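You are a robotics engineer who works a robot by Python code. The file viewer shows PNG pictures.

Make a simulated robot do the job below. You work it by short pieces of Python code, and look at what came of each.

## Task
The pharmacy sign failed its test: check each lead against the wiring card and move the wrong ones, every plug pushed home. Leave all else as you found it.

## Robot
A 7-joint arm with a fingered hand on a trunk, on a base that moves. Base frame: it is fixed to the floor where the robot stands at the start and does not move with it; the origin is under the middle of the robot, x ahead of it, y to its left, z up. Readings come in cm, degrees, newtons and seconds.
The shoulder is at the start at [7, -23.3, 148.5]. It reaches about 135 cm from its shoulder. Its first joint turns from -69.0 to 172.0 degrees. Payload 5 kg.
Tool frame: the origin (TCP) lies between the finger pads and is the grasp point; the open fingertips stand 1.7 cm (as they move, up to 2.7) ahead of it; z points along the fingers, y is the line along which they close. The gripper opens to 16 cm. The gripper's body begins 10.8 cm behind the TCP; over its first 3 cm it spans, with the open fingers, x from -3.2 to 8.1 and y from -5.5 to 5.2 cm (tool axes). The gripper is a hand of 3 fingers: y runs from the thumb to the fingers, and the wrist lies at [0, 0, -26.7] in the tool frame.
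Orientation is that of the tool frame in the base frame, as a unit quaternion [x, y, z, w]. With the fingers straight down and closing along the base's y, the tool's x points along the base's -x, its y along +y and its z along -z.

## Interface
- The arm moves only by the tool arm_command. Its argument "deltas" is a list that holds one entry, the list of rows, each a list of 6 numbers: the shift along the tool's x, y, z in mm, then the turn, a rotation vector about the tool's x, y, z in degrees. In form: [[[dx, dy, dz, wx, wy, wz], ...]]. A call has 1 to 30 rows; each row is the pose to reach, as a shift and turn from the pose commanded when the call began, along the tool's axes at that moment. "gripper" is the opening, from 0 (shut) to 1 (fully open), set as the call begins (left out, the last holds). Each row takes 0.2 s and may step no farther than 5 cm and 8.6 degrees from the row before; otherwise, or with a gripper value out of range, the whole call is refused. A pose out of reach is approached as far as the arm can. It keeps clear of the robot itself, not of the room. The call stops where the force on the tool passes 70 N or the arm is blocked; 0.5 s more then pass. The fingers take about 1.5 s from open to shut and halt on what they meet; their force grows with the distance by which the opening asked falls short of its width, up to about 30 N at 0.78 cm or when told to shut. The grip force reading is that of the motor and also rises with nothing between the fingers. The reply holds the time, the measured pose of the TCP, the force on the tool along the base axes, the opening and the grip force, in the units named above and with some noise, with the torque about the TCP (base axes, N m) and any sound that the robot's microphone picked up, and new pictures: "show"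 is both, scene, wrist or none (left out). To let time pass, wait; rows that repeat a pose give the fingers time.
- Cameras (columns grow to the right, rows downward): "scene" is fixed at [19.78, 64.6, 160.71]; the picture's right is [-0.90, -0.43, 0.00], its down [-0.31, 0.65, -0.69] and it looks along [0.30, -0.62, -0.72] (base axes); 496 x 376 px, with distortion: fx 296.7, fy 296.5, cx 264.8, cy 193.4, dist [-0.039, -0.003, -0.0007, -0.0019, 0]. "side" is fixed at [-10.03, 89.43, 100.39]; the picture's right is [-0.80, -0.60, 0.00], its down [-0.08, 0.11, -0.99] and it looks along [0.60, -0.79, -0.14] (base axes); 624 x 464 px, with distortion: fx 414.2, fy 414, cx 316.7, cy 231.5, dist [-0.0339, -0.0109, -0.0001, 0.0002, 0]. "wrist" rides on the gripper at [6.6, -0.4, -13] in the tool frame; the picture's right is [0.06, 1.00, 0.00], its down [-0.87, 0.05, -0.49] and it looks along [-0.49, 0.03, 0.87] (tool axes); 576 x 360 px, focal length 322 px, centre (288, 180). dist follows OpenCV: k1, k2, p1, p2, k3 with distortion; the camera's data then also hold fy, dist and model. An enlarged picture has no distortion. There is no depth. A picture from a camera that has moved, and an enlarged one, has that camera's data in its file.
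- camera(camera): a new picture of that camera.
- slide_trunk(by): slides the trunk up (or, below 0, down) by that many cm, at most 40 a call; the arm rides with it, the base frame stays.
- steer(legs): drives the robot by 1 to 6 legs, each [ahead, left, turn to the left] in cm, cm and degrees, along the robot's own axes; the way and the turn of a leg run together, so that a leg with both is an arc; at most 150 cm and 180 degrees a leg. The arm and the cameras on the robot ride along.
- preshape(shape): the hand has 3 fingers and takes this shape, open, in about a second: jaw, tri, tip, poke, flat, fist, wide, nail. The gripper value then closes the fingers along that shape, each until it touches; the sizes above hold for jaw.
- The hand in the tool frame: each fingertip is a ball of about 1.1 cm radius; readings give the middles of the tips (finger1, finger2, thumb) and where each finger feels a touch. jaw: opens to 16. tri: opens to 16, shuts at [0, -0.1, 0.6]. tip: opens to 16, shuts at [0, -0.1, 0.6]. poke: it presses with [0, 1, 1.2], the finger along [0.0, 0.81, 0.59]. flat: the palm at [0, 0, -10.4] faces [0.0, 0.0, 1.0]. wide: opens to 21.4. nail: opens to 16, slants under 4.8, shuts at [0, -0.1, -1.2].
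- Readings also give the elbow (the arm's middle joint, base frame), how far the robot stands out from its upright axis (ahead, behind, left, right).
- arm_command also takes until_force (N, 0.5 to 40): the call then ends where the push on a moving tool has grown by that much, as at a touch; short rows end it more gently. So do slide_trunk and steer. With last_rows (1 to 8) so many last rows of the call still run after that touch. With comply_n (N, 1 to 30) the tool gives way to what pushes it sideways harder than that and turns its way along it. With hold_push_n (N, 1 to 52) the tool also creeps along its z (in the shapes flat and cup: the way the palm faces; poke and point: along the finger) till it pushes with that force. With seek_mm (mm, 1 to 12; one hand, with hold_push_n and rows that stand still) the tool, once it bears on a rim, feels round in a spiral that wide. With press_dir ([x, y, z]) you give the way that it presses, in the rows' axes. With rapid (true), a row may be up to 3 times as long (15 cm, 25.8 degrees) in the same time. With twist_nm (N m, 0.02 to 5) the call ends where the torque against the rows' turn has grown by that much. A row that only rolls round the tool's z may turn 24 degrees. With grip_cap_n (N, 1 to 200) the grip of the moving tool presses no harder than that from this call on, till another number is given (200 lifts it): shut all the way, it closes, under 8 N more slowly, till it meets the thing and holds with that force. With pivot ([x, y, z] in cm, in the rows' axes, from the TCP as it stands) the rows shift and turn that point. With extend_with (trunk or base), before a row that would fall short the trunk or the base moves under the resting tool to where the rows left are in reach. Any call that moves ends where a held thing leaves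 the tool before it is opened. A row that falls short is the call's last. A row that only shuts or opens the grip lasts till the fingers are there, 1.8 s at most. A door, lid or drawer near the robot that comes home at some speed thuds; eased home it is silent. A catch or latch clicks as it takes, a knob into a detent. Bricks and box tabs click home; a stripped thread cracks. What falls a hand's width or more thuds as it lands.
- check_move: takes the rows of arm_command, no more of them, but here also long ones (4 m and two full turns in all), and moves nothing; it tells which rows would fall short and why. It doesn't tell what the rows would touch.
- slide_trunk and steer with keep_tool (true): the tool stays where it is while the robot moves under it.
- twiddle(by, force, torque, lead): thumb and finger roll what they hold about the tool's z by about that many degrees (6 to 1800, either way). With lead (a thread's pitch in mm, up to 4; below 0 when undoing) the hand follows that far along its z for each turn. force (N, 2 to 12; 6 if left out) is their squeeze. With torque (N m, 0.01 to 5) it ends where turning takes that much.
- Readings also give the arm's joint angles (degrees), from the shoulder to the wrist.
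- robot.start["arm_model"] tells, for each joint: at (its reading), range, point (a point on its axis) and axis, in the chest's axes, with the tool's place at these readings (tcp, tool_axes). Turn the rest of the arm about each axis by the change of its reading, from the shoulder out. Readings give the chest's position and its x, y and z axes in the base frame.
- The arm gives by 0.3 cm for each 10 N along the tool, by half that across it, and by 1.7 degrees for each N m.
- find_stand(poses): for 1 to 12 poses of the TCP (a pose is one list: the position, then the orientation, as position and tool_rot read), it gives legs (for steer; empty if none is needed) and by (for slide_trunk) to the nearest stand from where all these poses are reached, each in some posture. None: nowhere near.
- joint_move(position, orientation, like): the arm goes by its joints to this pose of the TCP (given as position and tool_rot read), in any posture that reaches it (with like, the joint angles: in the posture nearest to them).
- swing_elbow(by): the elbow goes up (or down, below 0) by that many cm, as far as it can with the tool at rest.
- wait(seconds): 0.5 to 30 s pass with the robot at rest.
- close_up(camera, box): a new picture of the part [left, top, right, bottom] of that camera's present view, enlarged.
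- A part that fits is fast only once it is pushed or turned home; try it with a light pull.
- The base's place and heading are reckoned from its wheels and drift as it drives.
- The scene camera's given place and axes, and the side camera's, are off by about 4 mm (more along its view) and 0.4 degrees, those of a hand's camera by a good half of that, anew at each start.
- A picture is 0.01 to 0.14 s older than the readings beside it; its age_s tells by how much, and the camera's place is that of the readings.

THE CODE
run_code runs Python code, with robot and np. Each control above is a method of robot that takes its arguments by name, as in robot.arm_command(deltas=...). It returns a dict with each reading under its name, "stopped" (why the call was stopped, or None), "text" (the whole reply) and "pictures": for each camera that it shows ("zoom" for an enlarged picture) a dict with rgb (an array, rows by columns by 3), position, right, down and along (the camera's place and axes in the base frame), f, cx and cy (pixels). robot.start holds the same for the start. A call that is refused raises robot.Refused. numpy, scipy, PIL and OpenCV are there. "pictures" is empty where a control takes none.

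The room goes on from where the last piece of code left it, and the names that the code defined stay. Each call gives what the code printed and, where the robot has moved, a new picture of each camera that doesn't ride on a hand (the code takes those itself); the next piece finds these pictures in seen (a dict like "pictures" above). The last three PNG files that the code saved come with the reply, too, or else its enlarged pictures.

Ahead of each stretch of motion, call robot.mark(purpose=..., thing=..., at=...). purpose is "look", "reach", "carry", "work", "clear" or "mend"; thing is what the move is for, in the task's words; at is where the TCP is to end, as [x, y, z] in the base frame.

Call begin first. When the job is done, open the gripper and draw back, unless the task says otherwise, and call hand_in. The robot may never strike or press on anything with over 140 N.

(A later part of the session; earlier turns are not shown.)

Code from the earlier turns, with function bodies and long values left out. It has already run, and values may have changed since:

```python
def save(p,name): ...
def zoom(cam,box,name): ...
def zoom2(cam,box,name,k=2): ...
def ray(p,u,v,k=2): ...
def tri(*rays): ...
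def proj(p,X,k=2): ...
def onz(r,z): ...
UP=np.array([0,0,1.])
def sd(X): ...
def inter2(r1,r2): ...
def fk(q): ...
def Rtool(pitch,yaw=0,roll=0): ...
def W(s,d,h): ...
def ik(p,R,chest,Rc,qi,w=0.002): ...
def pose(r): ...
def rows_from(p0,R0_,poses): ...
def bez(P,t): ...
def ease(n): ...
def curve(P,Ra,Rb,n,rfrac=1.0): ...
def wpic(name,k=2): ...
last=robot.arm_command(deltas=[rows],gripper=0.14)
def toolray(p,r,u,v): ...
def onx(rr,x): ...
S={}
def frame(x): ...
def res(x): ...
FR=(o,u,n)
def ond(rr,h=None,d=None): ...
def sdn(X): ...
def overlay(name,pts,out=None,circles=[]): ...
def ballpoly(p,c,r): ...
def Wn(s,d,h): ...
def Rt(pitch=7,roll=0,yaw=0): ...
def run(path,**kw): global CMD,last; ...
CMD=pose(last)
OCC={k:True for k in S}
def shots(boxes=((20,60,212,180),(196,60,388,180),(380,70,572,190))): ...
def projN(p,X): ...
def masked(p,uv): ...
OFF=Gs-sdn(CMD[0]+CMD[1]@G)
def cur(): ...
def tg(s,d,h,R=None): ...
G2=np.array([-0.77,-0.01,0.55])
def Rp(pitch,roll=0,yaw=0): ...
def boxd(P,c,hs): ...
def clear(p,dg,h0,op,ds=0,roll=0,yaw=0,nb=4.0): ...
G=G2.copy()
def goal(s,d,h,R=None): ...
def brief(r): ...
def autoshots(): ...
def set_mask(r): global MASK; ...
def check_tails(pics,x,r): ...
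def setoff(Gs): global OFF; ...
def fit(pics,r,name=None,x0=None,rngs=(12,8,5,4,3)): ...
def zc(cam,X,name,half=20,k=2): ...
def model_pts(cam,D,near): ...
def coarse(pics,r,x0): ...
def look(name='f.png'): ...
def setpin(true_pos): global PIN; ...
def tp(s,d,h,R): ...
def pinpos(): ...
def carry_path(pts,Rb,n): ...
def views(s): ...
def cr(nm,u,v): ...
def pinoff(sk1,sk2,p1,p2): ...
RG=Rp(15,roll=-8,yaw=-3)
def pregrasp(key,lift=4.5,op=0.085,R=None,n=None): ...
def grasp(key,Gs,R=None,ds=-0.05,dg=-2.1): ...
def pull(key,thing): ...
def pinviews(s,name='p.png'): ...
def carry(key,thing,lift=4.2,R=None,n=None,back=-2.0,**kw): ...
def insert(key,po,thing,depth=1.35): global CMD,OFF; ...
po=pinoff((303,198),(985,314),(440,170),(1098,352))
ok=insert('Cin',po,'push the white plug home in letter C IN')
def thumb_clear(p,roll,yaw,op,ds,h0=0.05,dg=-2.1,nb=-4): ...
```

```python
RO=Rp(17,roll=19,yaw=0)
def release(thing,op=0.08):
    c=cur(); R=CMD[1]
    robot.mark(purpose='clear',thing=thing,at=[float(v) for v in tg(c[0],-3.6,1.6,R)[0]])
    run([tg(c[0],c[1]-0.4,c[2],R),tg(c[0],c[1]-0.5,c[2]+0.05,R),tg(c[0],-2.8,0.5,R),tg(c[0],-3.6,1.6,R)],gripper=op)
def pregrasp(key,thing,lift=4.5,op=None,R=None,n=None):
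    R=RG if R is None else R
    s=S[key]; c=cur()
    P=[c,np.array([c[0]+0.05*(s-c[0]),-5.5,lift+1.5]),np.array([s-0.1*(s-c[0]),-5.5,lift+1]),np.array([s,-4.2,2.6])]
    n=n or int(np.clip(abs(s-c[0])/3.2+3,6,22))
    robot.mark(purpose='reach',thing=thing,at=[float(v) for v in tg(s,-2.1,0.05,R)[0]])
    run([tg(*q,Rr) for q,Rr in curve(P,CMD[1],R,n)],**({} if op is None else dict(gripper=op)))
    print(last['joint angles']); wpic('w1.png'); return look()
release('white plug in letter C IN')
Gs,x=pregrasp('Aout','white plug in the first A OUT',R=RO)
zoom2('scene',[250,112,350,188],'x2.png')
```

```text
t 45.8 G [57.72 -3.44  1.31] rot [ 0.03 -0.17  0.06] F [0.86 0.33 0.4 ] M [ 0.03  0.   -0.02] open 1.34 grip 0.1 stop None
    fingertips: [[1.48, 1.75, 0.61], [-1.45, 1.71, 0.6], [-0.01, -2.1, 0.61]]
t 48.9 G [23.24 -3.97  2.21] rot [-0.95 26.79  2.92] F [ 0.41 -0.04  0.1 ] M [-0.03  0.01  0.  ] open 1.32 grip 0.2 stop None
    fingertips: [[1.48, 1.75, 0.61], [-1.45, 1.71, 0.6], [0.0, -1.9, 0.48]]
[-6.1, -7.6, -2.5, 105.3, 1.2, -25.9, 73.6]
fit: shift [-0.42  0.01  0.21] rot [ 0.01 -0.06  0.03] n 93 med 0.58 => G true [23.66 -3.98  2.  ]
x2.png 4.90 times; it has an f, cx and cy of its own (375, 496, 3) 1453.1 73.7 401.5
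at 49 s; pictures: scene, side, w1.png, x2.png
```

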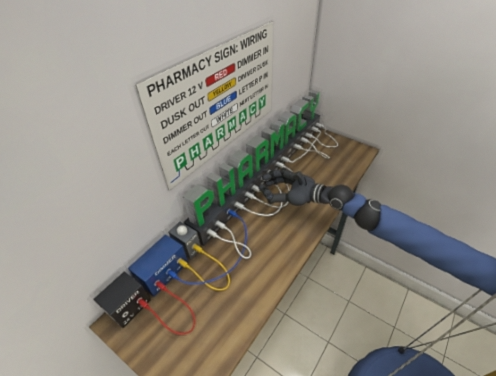

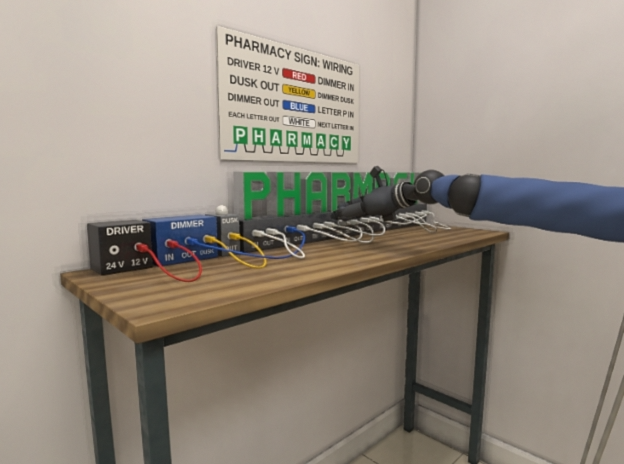

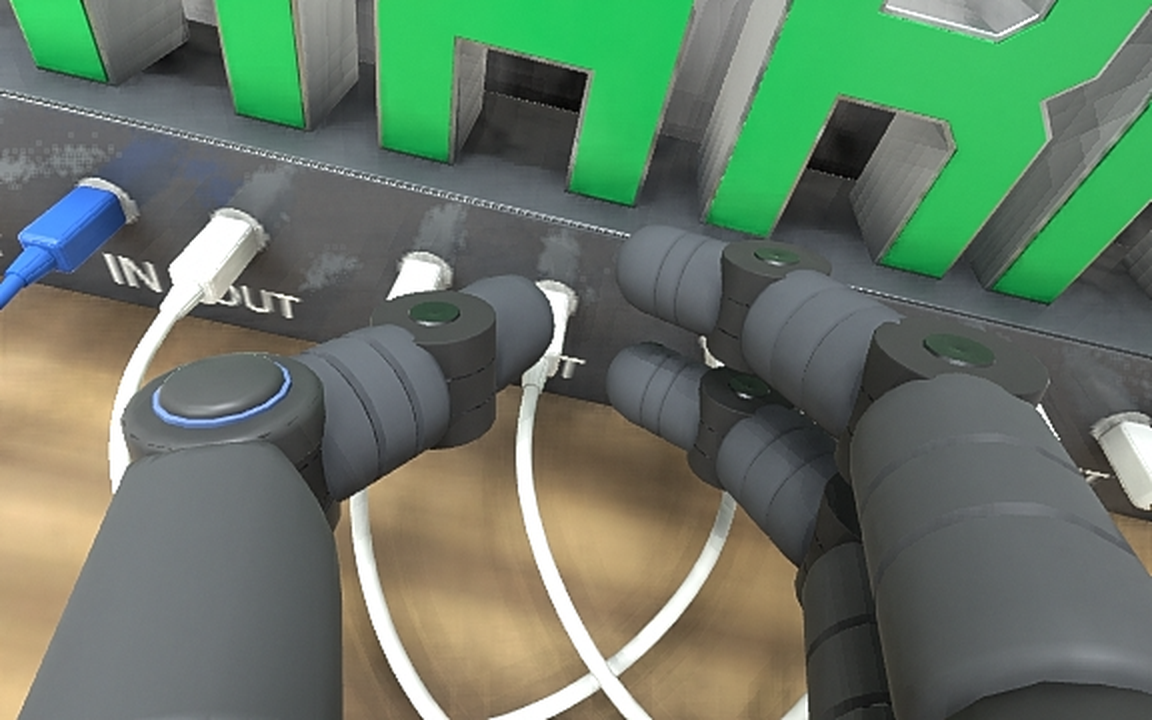

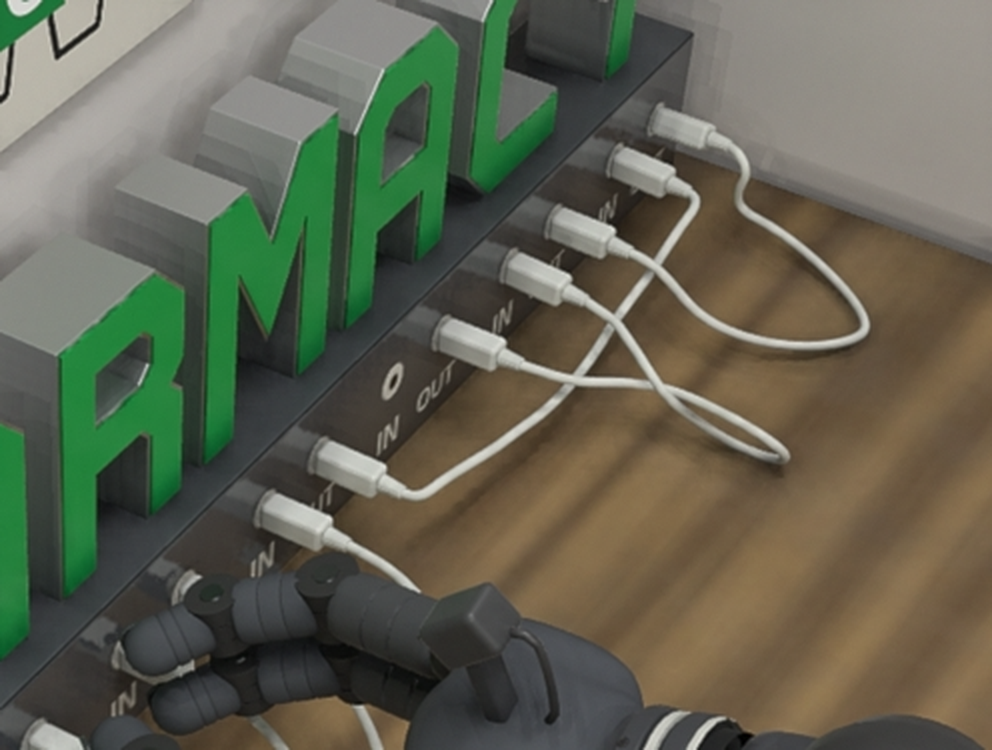

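```python
XF=np.r_[x[:3],0,0,0]
Gs,x=look('f.png')
```

```text
fit: shift [-0.77  0.33 -0.08] rot [ 0.04 -0.12 -0.14] n 161 med 0.72 => G true [24.02 -4.31  2.29]
at 49 s; pictures: none, as the robot has not moved
```

View /workdir/runs/start0/f.png

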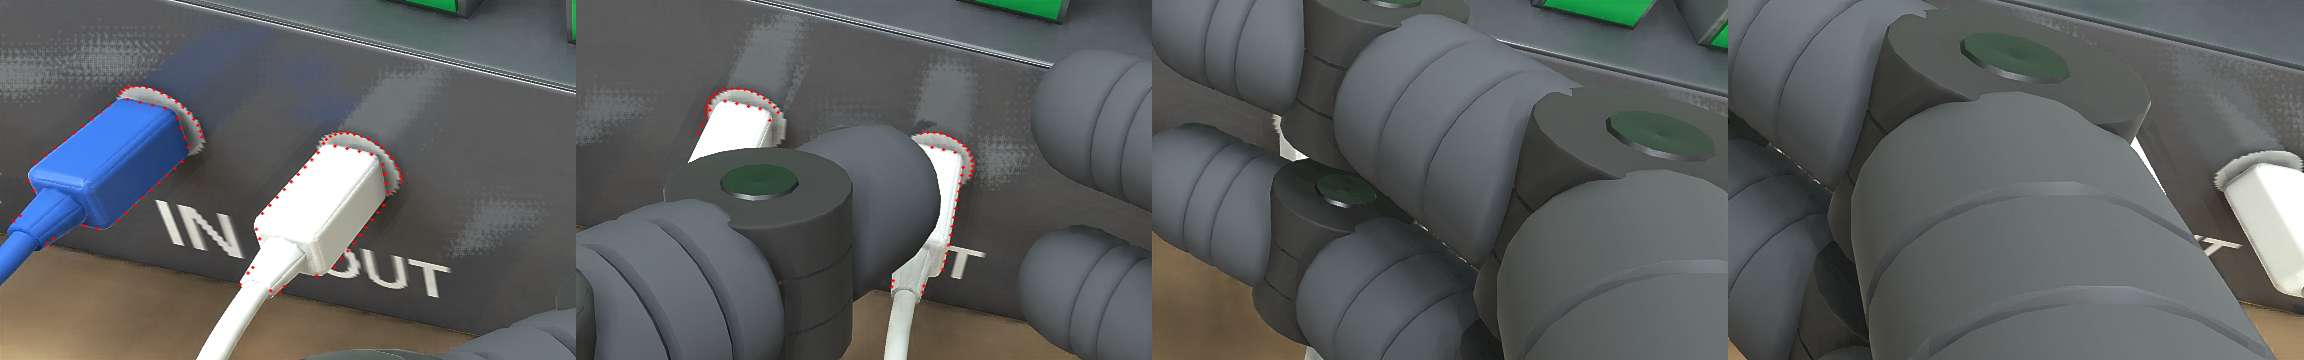

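```python
KS=0.02; SREF=Gs[0]
def off_at(s): return OFF-np.array([KS*(s-SREF),0,0])
def chain2true(c):
    s=(c[0]+OFF[0]+KS*SREF)/(1+KS); return np.array([s,c[1]+OFF[1],c[2]+OFF[2]])
def cur(): return chain2true(sdn(CMD[0]+CMD[1]@G))
def pinpos(): return chain2true(sdn(CMD[0]+CMD[1]@PIN))
def tg(s,d,h,R=None): return goal(*(np.array([s,d,h])-off_at(s)),R)
def tp(s,d,h,R): return Wn(*(np.array([s,d,h])-off_at(s)))-R@PIN,R
def setoff(Gs):
    global OFF,SREF
    OFF=Gs-sdn(CMD[0]+CMD[1]@G); SREF=Gs[0]; print('OFF',OFF)
def setpin(t):
    global PIN
    t=np.array(t); PIN=CMD[1].T@(Wn(*(t-off_at(t[0])))-CMD[0]); print('PIN',PIN)
def insert(key,po,thing,depth=1.35):
    global OFF,SREF
    s=S[key]; t=np.array([s,0,0])+po; OFF=t-sdn(CMD[0]+CMD[1]@PIN); SREF=t[0]; R=CMD[1]
    robot.mark(purpose='work',thing=thing,at=[float(v) for v in tp(s,0.85,0,R)[0]])
    ds=[d for d in (-0.35,0.0,0.35,0.7,1.0) if d>po[1]+0.1]+[depth]
    run([tp(s,d,0,R) for d in ds],until_force=22)
    ok='snap' in last['text']
    if ok: OCC[key]=True
    return ok
def look(name='f.png'):
    global XF
    set_mask(last); pics=autoshots(); p,R=pose(last)
    x0=np.array([KS*(sdn(p)[0]-59),0.26,-0.1,0,0,0])
    x1=coarse(pics,last,x0); x2=coarse(pics,last,np.r_[x1[0],x0[1:]])
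    return fit(pics,last,name=name,x0=x2,rngs=(5,4,3))
def grasp(key,Gs,R=None,ds=-0.05,dg=-2.1,h0=0.05):
    R=RG if R is None else R
    s=S[key]+ds; setoff(Gs); c=cur()
    run([tg(s+0.3*(c[0]-s),-3.6,min(1.9,c[2]-0.4),R),tg(s,-2.9,1.1,R),tg(s,dg-0.25,0.4,R),tg(s,dg,h0,R)],until_force=8)
    if last['stopped']: return False
    g2,x=look(None); wpic('w1.png')
    if abs(g2[0]-s)>0.35 or abs(g2[2]-h0)>0.35: print('off'); return False
    setoff(g2)
    run([tg(s,g2[1],h0,R)]*3,gripper=0)
    t=last.get('touch')
    return bool(t and t[1] and t[2]) and last['grip_force']>12 and last['opening']>0.03
ok=grasp('Aout',Gs,R=RO,ds=0.05); print(ok)
if ok:
    pull('Aout','pull the white plug out of the first A OUT')
    pinviews(S['Aout']); wpic('w2.png')
```

```text
OFF [ 0.75 -0.23 -0.04]
t 50.7 G [22.54 -1.67 -0.02] rot [-0.89 26.89  3.01] F [-1.98 -1.    0.3 ] M [-0.    0.02  0.02] open 1.31 grip 0.1 stop None
    fingertips: [[1.47, 1.54, 0.54], [-1.45, 1.71, 0.6], [0.0, -1.9, 0.48]] | touch: [[2.09, 1.33, 1.81], -, [-0.16, -0.71, 0.43]]
fit: shift [-0.79  0.33 -0.13] rot [-0.01 -0.15 -0.2 ] n 154 med 0.5 => G true [23.33 -2.    0.11]
OFF [ 0.84 -0.12  0.02]
t 51.8 G [22.41 -1.77 -0.08] rot [-0.95 26.79  2.92] F [ 0.71 -0.02  0.63] M [-0.04  0.   -0.01] open 0.47 grip 15.6 stop None
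    fingertips: [[1.47, 0.55, 0.64], [-1.47, 1.29, 0.79], [-0.03, -1.79, 0.5]] | touch: [-, [-1.45, 0.33, 0.79], [0.06, -2.29, 0.09]]
True
t 53.5 G [22.39 -3.98 -0.13] rot [-0.95 26.79  2.92] F [-0.66 -0.3   0.2 ] M [ 0.   -0.02  0.02] open 0.24 grip 30.2 stop None
    fingertips: [[1.41, -0.12, 0.26], [-1.45, 1.22, 0.72], [0.04, -1.15, 0.21]] | touch: [-, [-1.17, 0.63, 0.61], [-0.07, -0.39, 0.33]] | heard: pop
at 53 s; pictures: scene, side, w1.png, p.png, w2.png
```

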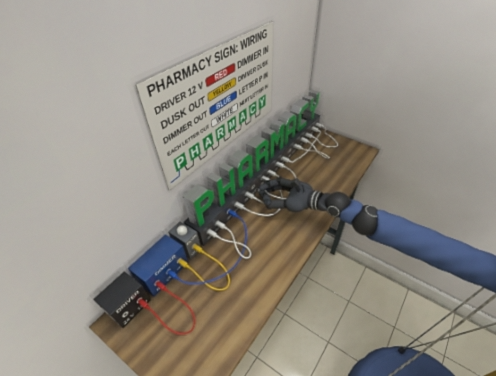

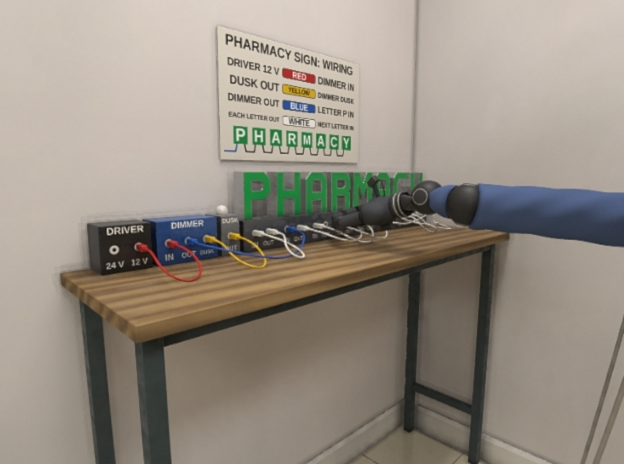

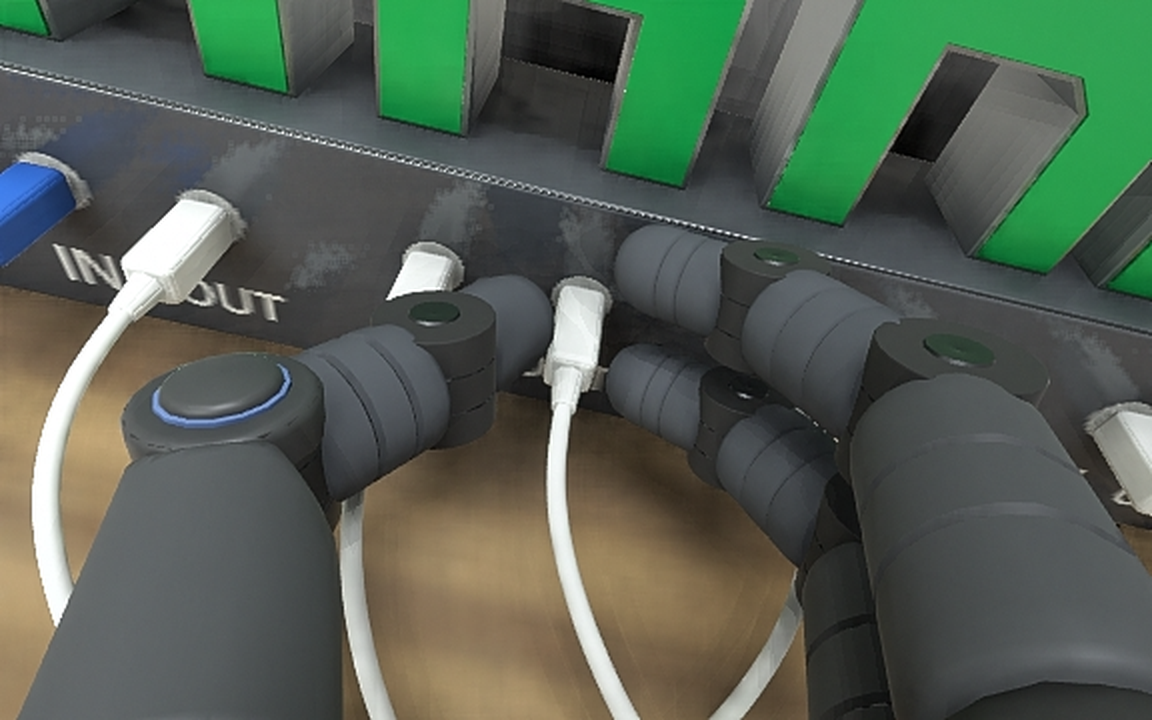

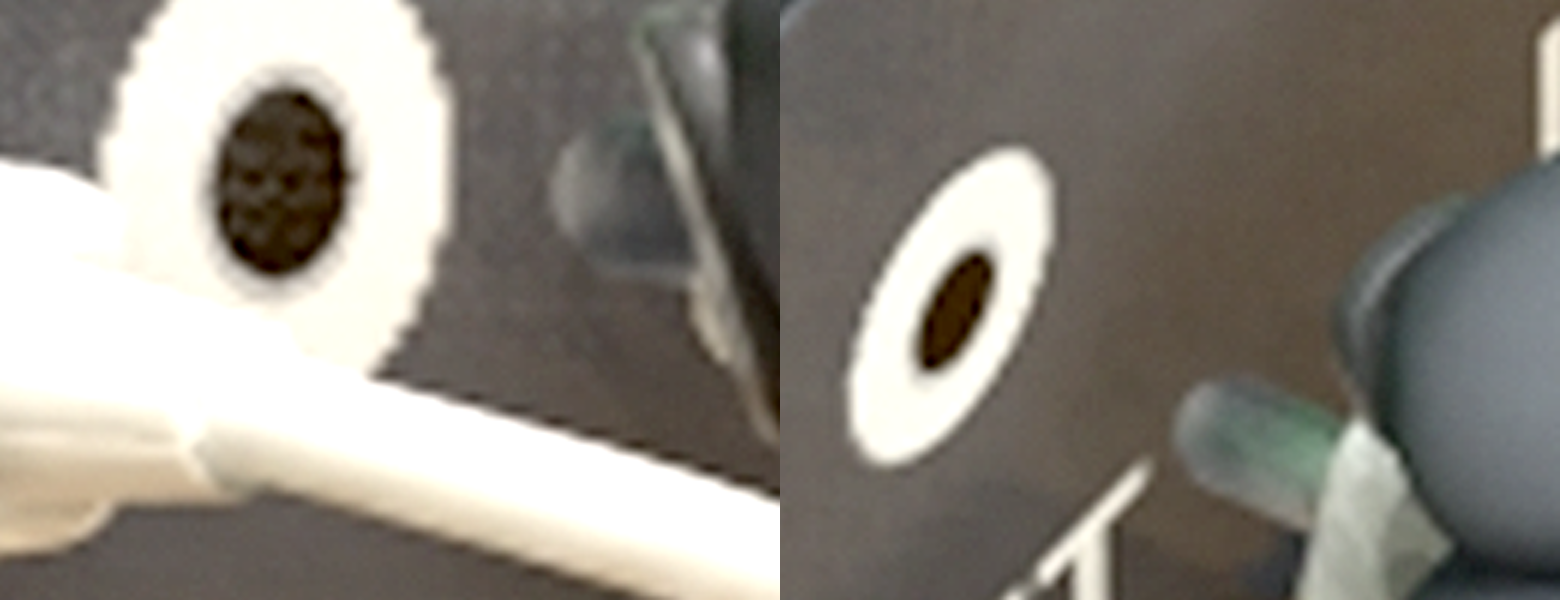

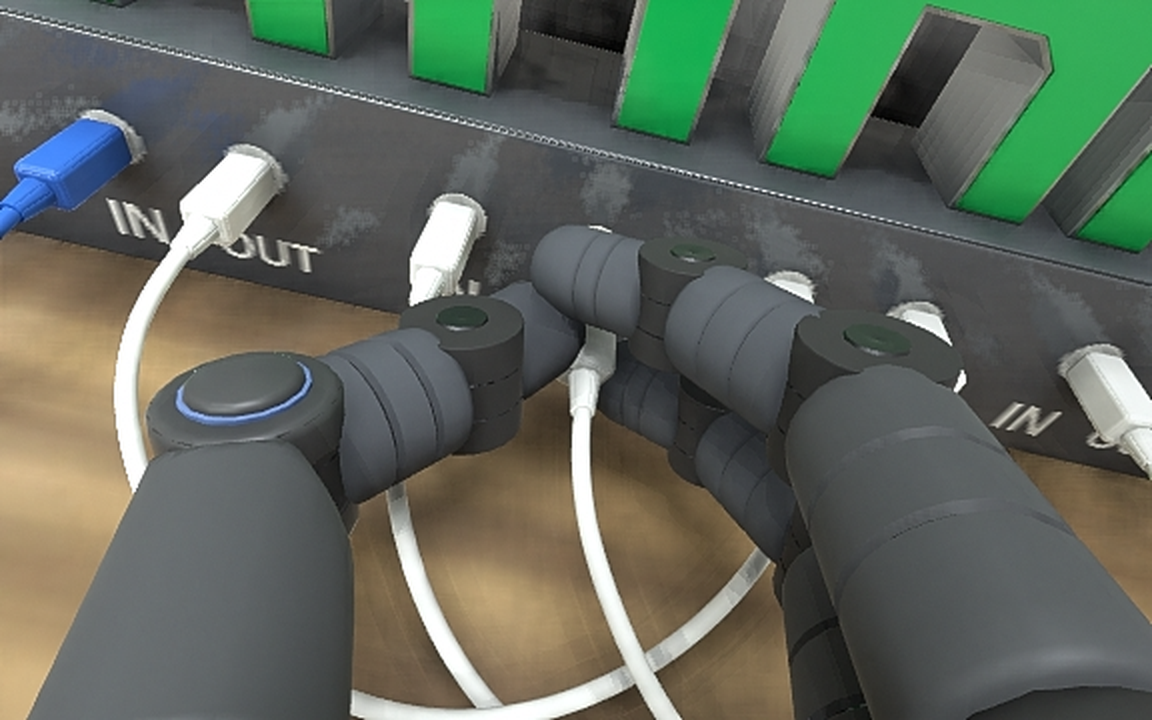

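```python
po=pinoff((282,182),(956,311),(590,192),(1212,428))
setpin(np.array([S['Aout'],0,0])+po)
carry('A2in','white plug of the M IN lead, parked in the second A IN',R=Rp(16.5,-8,-3))
zoom2('scene',[240,122,340,198],'x2b.png')
```

```text
sock [23.29  0.02 -0.03] [0.31, 0.31] pin-sock [-0.06 -1.49  0.11] [0.28, 0.28] chain [23.17 -1.28 -0.13]
PIN [0.05 0.15 3.13]
t 57.3 G [47.68 -3.14  0.01] rot [-1.15 -0.08 -0.6 ] F [-0.19  0.58  0.5 ] M [-0.01 -0.02 -0.02] open 0.24 grip 29.8 stop None
    fingertips: [[1.41, -0.12, 0.26], [-1.45, 1.22, 0.72], [0.04, -1.15, 0.21]] | touch: [-, [-1.18, 0.63, 0.57], [-0.11, -0.37, 0.3]]
x2b.png 4.90 times; it has an f, cx and cy of its own (375, 496, 3) 1454.8 123.2 352.2
at 58 s; pictures: scene, side, p.png, w1.png, x2b.png
```

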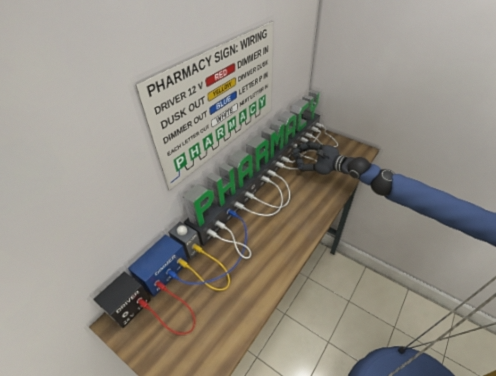

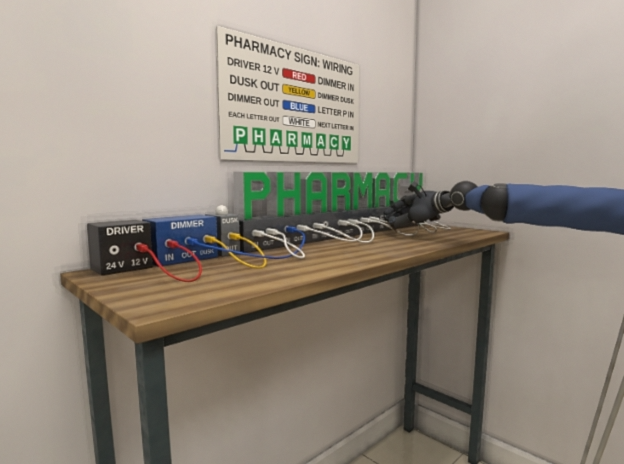

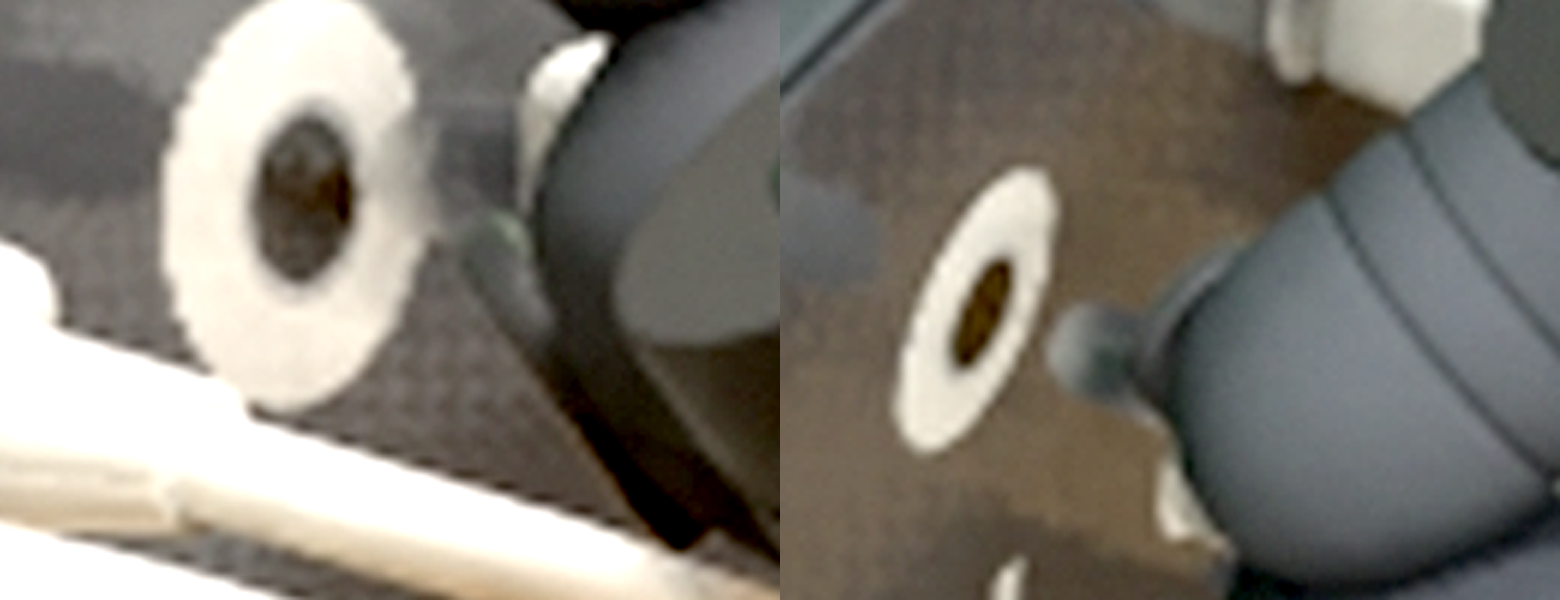

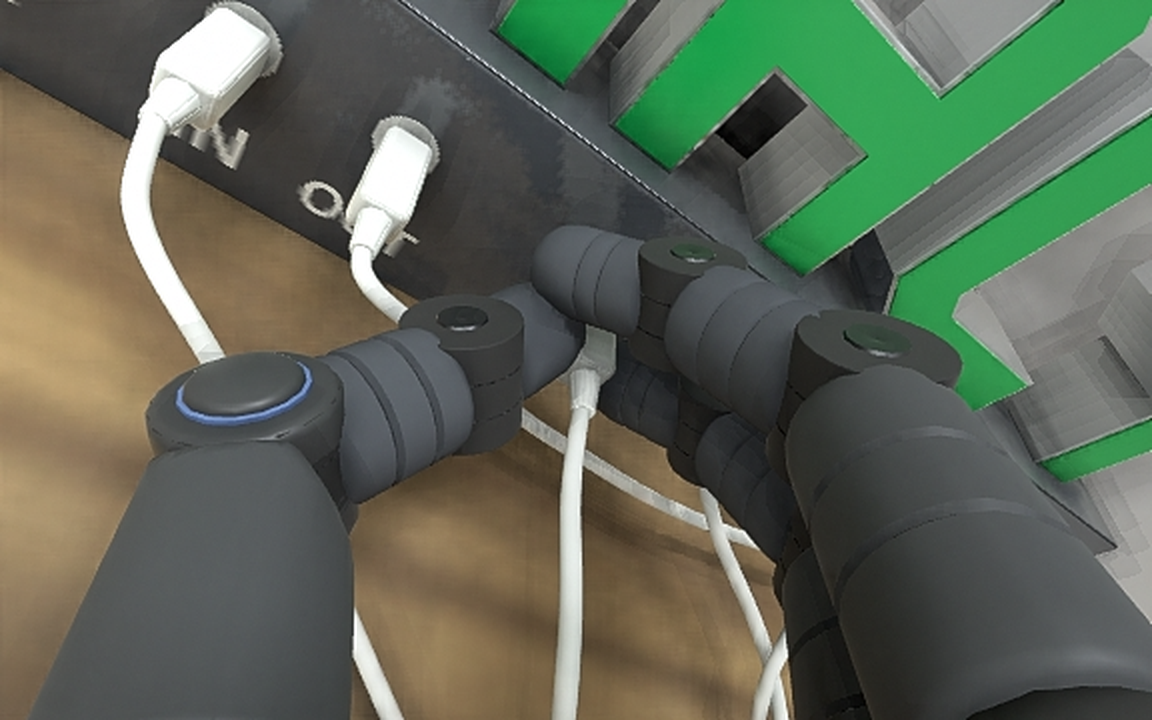

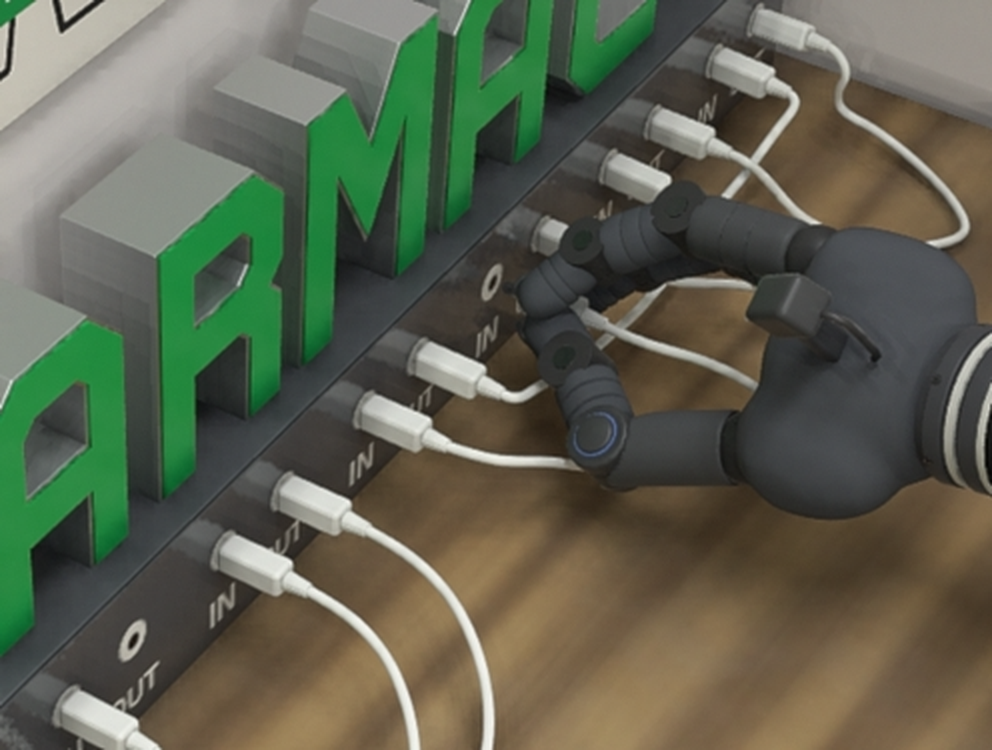

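```python
RO=Rp(16,roll=19,yaw=-0.5)
po=pinoff((300,200),(978,311),(405,172),(1082,350))
ok=insert('A2in',po,'push the white plug into the second A IN (parking)'); print(ok)
if ok:
    release('white plug parked in the second A IN')
    Gs,x=pregrasp('Hout','white plug in letter H OUT',R=RO)
    zoom2('scene',[240,122,340,198],'x2b.png')
```

```text
sock [48.22  0.04 -0.05] [0.31, 0.31] pin-sock [-0.23 -0.71  0.18] [0.26, 0.26] chain [48.  -0.8  0. ]
t 59.5 G [47.91 -1.79 -0.19] rot [-1.5  -0.07 -0.54] F [ -1.69 -13.29   1.6 ] M [-0.09 -0.01  0.  ] open 0.29 grip 30.2 stop None
    fingertips: [[1.41, -0.12, 0.26], [-1.45, 1.22, 0.72], [0.04, -1.15, 0.21]] | touch: [-, [-1.15, 0.67, 0.52], [-0.18, -0.44, 0.28]] | heard: snap
True
t 60.8 G [47.82 -3.59  1.28] rot [-1.33  0.   -0.58] F [-0.03  0.2   0.7 ] M [ 0.03 -0.02  0.04] open 1.28 grip 0.1 stop None
    fingertips: [[1.55, 1.69, 0.75], [-1.55, 1.78, 0.55], [-0.01, -1.93, 0.61]]
t 63.9 G [12.76 -4.04  1.97] rot [ 0.06 26.85  2.46] F [-0.45  0.34  0.1 ] M [-0.04 -0.03  0.  ] open 1.26 grip 0.0 stop None
    fingertips: [[1.55, 1.69, 0.75], [-1.45, 1.71, 0.59], [-0.02, -1.86, 0.44]]
[-4.0, -5.7, -18.4, 101.5, 18.6, -22.6, 72.3]
fit: shift [-1.05  0.29 -0.16] rot [ 0.01 -0.12 -0.12] n 165 med 0.67 => G true [13.81 -4.34  2.13]
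x2b.png 4.90 times; it has an f, cx and cy of its own (375, 496, 3) 1454.8 123.2 352.2
at 64 s; pictures: scene, side, w1.png, x2b.png
```

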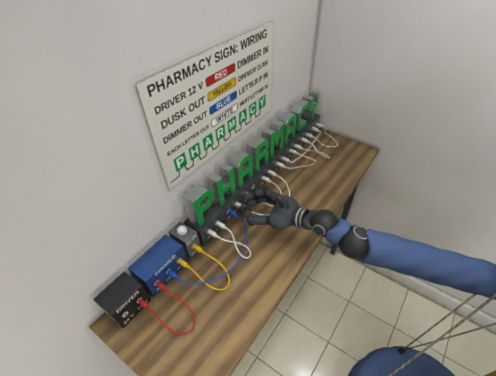

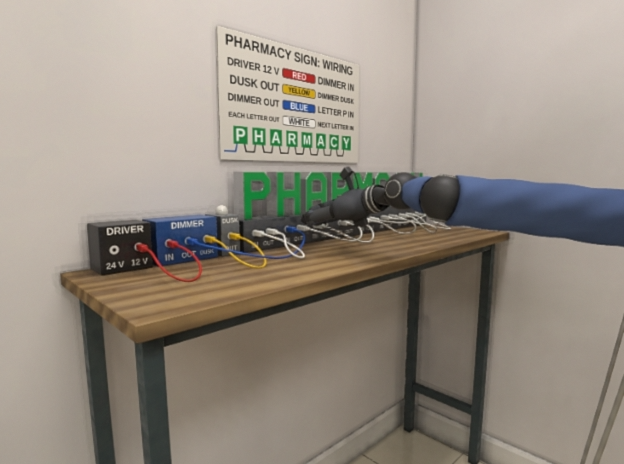

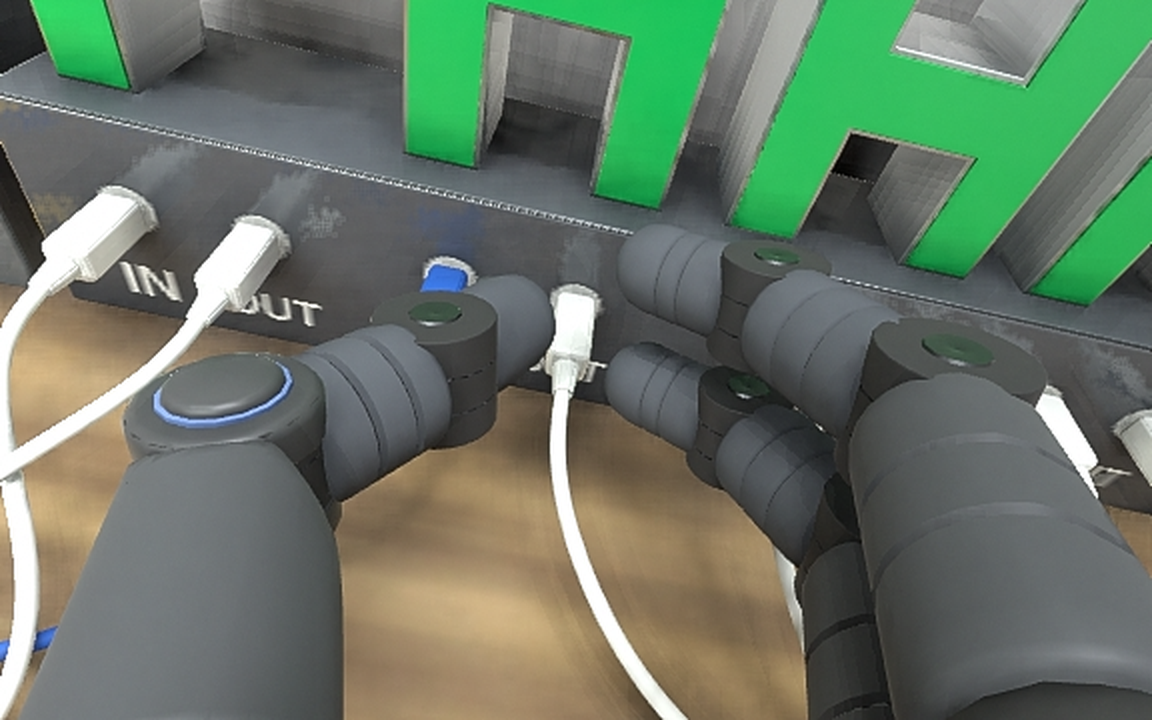

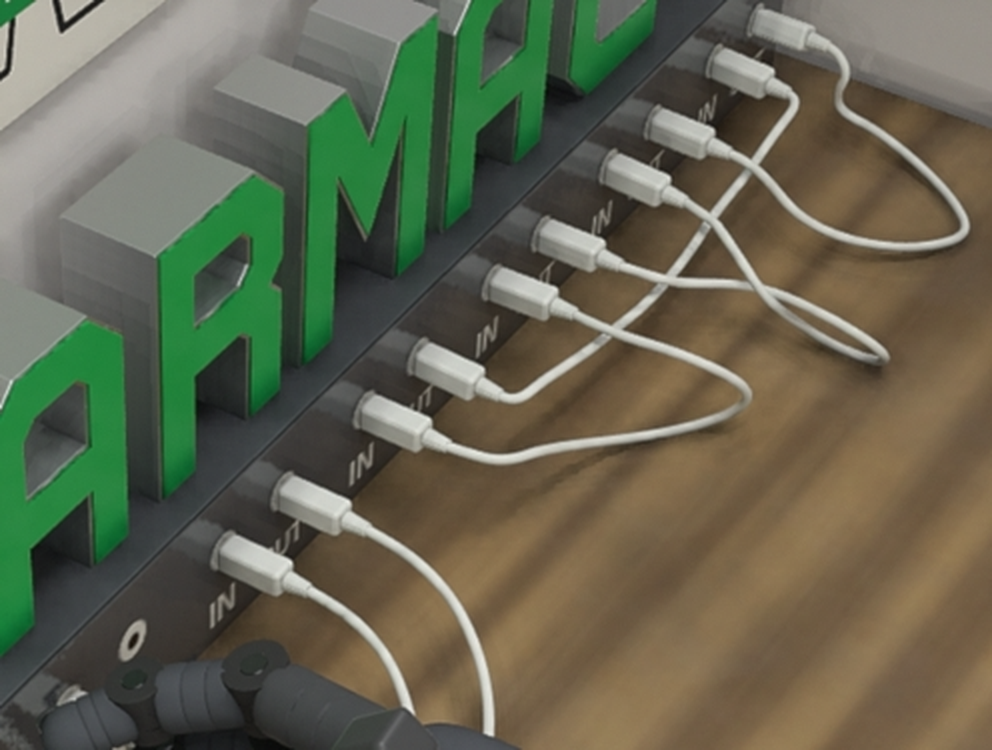

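```python
def move_plug(a,b,Gs,Ra,Rb,t1,t2,ds,**kw):
    ok=grasp(a,Gs,R=Ra,ds=ds,dg=-2.15); print(ok)
    if not ok: return False
    pull(a,t1)
    if 'pop' not in last['text'] or last['stopped']: print('no pop'); pinviews(S[a]); return False
    setpin([S[a],-1.45,0.05])
    carry(b,t2,R=Rb,**kw); return True
move_plug('Hout','Aout',Gs,RO,Rp(16,19,-2),'pull the white plug out of letter H OUT','white plug of the R IN lead, to the first A OUT',0.02)
```

```text
OFF [ 1.02 -0.17 -0.27]
t 65.5 G [12.65 -1.89  0.16] rot [ 0.06 26.85  2.46] F [ 0.97 -1.07  0.4 ] M [0.02 0.04 0.01] open 1.25 grip 0.1 stop None
    fingertips: [[1.55, 1.69, 0.75], [-1.45, 1.71, 0.59], [-0.02, -1.86, 0.44]] | touch: [-, -, [-0.13, -3.42, 0.17]]
fit: shift [-0.93  0.3  -0.21] rot [ 0.   -0.09 -0.21] n 158 med 0.53 => G true [13.58 -2.18  0.37]
OFF [ 0.98 -0.2   0.05]
t 66.5 G [12.69 -1.81 -0.18] rot [-0.03 26.84  2.43] F [ 0.01 -0.37 -0.22] M [ 0.04 -0.01  0.  ] open 0.22 grip 29.9 stop None
    fingertips: [[1.47, 0.29, 0.57], [-1.51, 1.47, 0.68], [-0.03, -1.54, 0.46]] | touch: [-, [-1.37, 0.42, 0.7], [-0.26, -0.46, 0.45]]
True
t 68.1 G [12.52 -4.01 -0.16] rot [ 0.   26.75  2.37] F [-0.68 -0.2  -0.5 ] M [ 0.02 -0.03 -0.03] open 0.16 grip 30.2 stop None
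    fingertips: [[1.52, -0.07, 0.31], [-1.51, 1.47, 0.68], [0.04, -0.98, 0.29]] | touch: [-, [-1.25, 0.71, 0.48], [0.06, -0.29, 0.47]] | heard: pop
PIN [0.01 0.21 3.37]
t 70.6 G [22.47 -3.41 -0.13] rot [ 0.27 27.02  0.86] F [-0.02  0.81 -0.2 ] M [ 0.04  0.04 -0.01] open 0.16 grip 30.3 stop None
    fingertips: [[1.52, -0.07, 0.31], [-1.51, 1.47, 0.68], [0.04, -0.98, 0.29]] | touch: [-, [-1.17, 0.73, 0.52], [0.03, -0.38, 0.36]]
at 71 s; pictures: scene, side, p.png, w1.png
```

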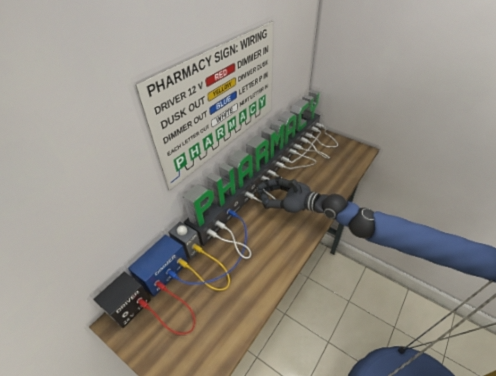

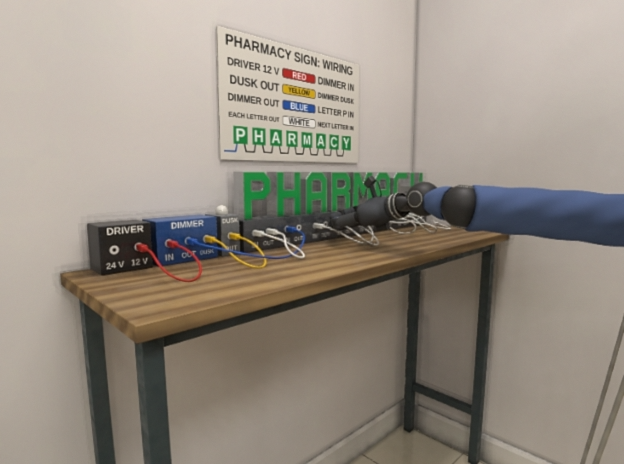

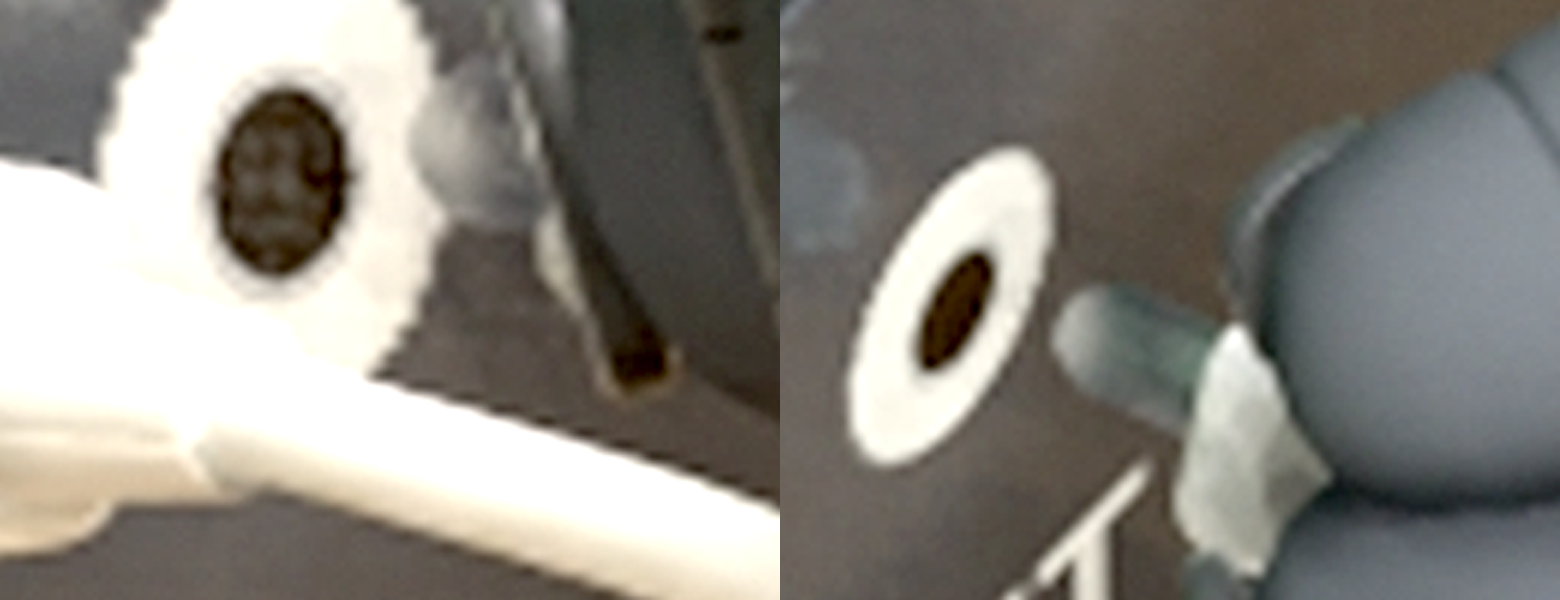

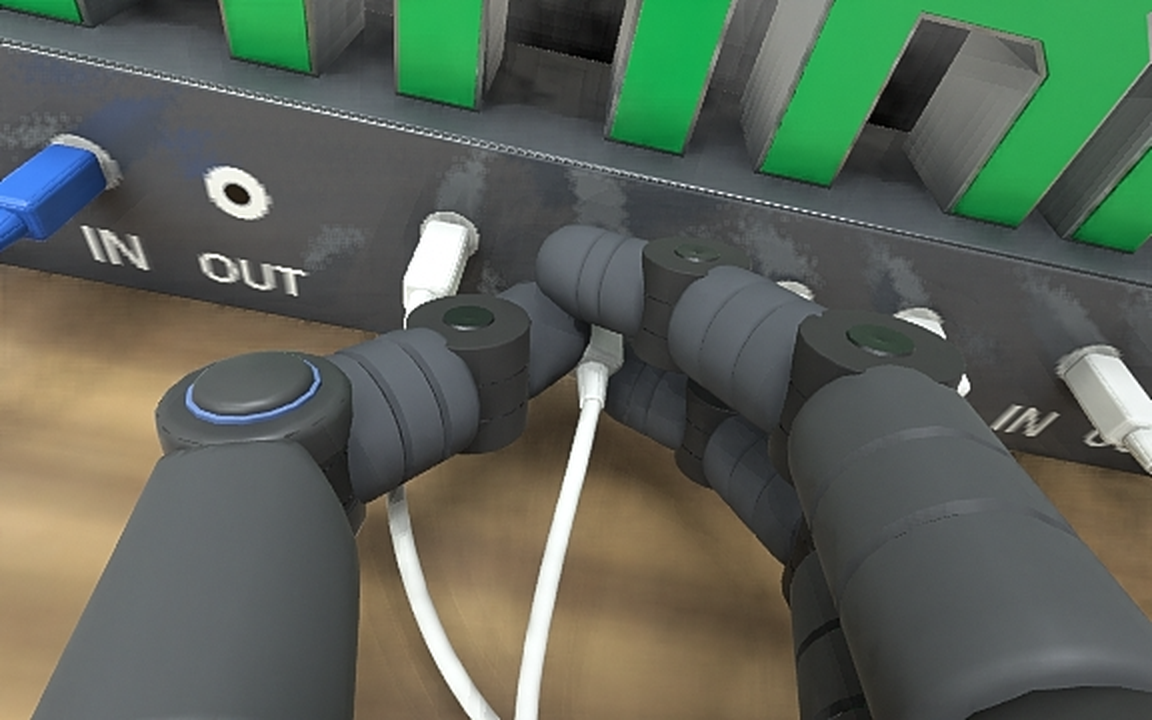

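```python
po=pinoff((282,182),(956,311),(450,142),(1092,338))
ok=insert('Aout',po,'push the white plug home in the first A OUT'); print(ok)
if ok:
    release('white plug in the first A OUT')
    Gs,x=pregrasp('Pin','white plug in letter P IN',R=RG)
    zoom2('scene',[215,150,315,226],'x2b.png')
```

```text
sock [23.29  0.02 -0.03] [0.31, 0.31] pin-sock [ 0.05 -0.74  0.19] [0.29, 0.29] chain [23.2 -0.8 -0. ]
t 72.1 G [22.19 -1.56 -0.34] rot [ 0.05 27.06  0.69] F [ -1.22 -10.29  -0.1 ] M [-0.1   0.06 -0.04] open 0.25 grip 30.9 stop None
    fingertips: [[1.52, -0.07, 0.31], [-1.43, 1.32, 0.62], [0.05, -1.05, 0.26]] | touch: [-, [-1.18, 0.68, 0.43], [-0.13, -0.29, 0.32]] | heard: snap
True
t 73.2 G [22.29 -3.39  1.3 ] rot [ 0.14 27.03  0.98] F [-0.95  0.27  0.6 ] M [ 0.01 -0.02 -0.02] open 1.34 grip 0.0 stop None
    fingertips: [[1.51, 1.68, 0.62], [-1.46, 1.66, 0.63], [-0.01, -1.9, 0.55]]
t 75.6 G [-1.49 -4.05  2.08] rot [ 0.08 -0.32 -0.34] F [-0.01  0.1  -0.1 ] M [ 0.02 -0.03 -0.02] open 1.35 grip 0.0 stop None
    fingertips: [[1.44, 1.63, 0.72], [-1.46, 1.66, 0.63], [-0.01, -1.9, 0.55]]
[9.7, -5.3, -48.0, 86.2, 57.1, -21.0, 50.4]
fit: shift [-1.02  0.84 -0.4 ] rot [ 0.03  0.05 -0.02] n 33 med 0.28 => G true [-0.47 -4.89  2.48]
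x2b.png 4.92 times; it has an f, cx and cy of its own (375, 496, 3) 1459.9 246.8 214.0
at 76 s; pictures: scene, side, w1.png, f.png, x2b.png
```

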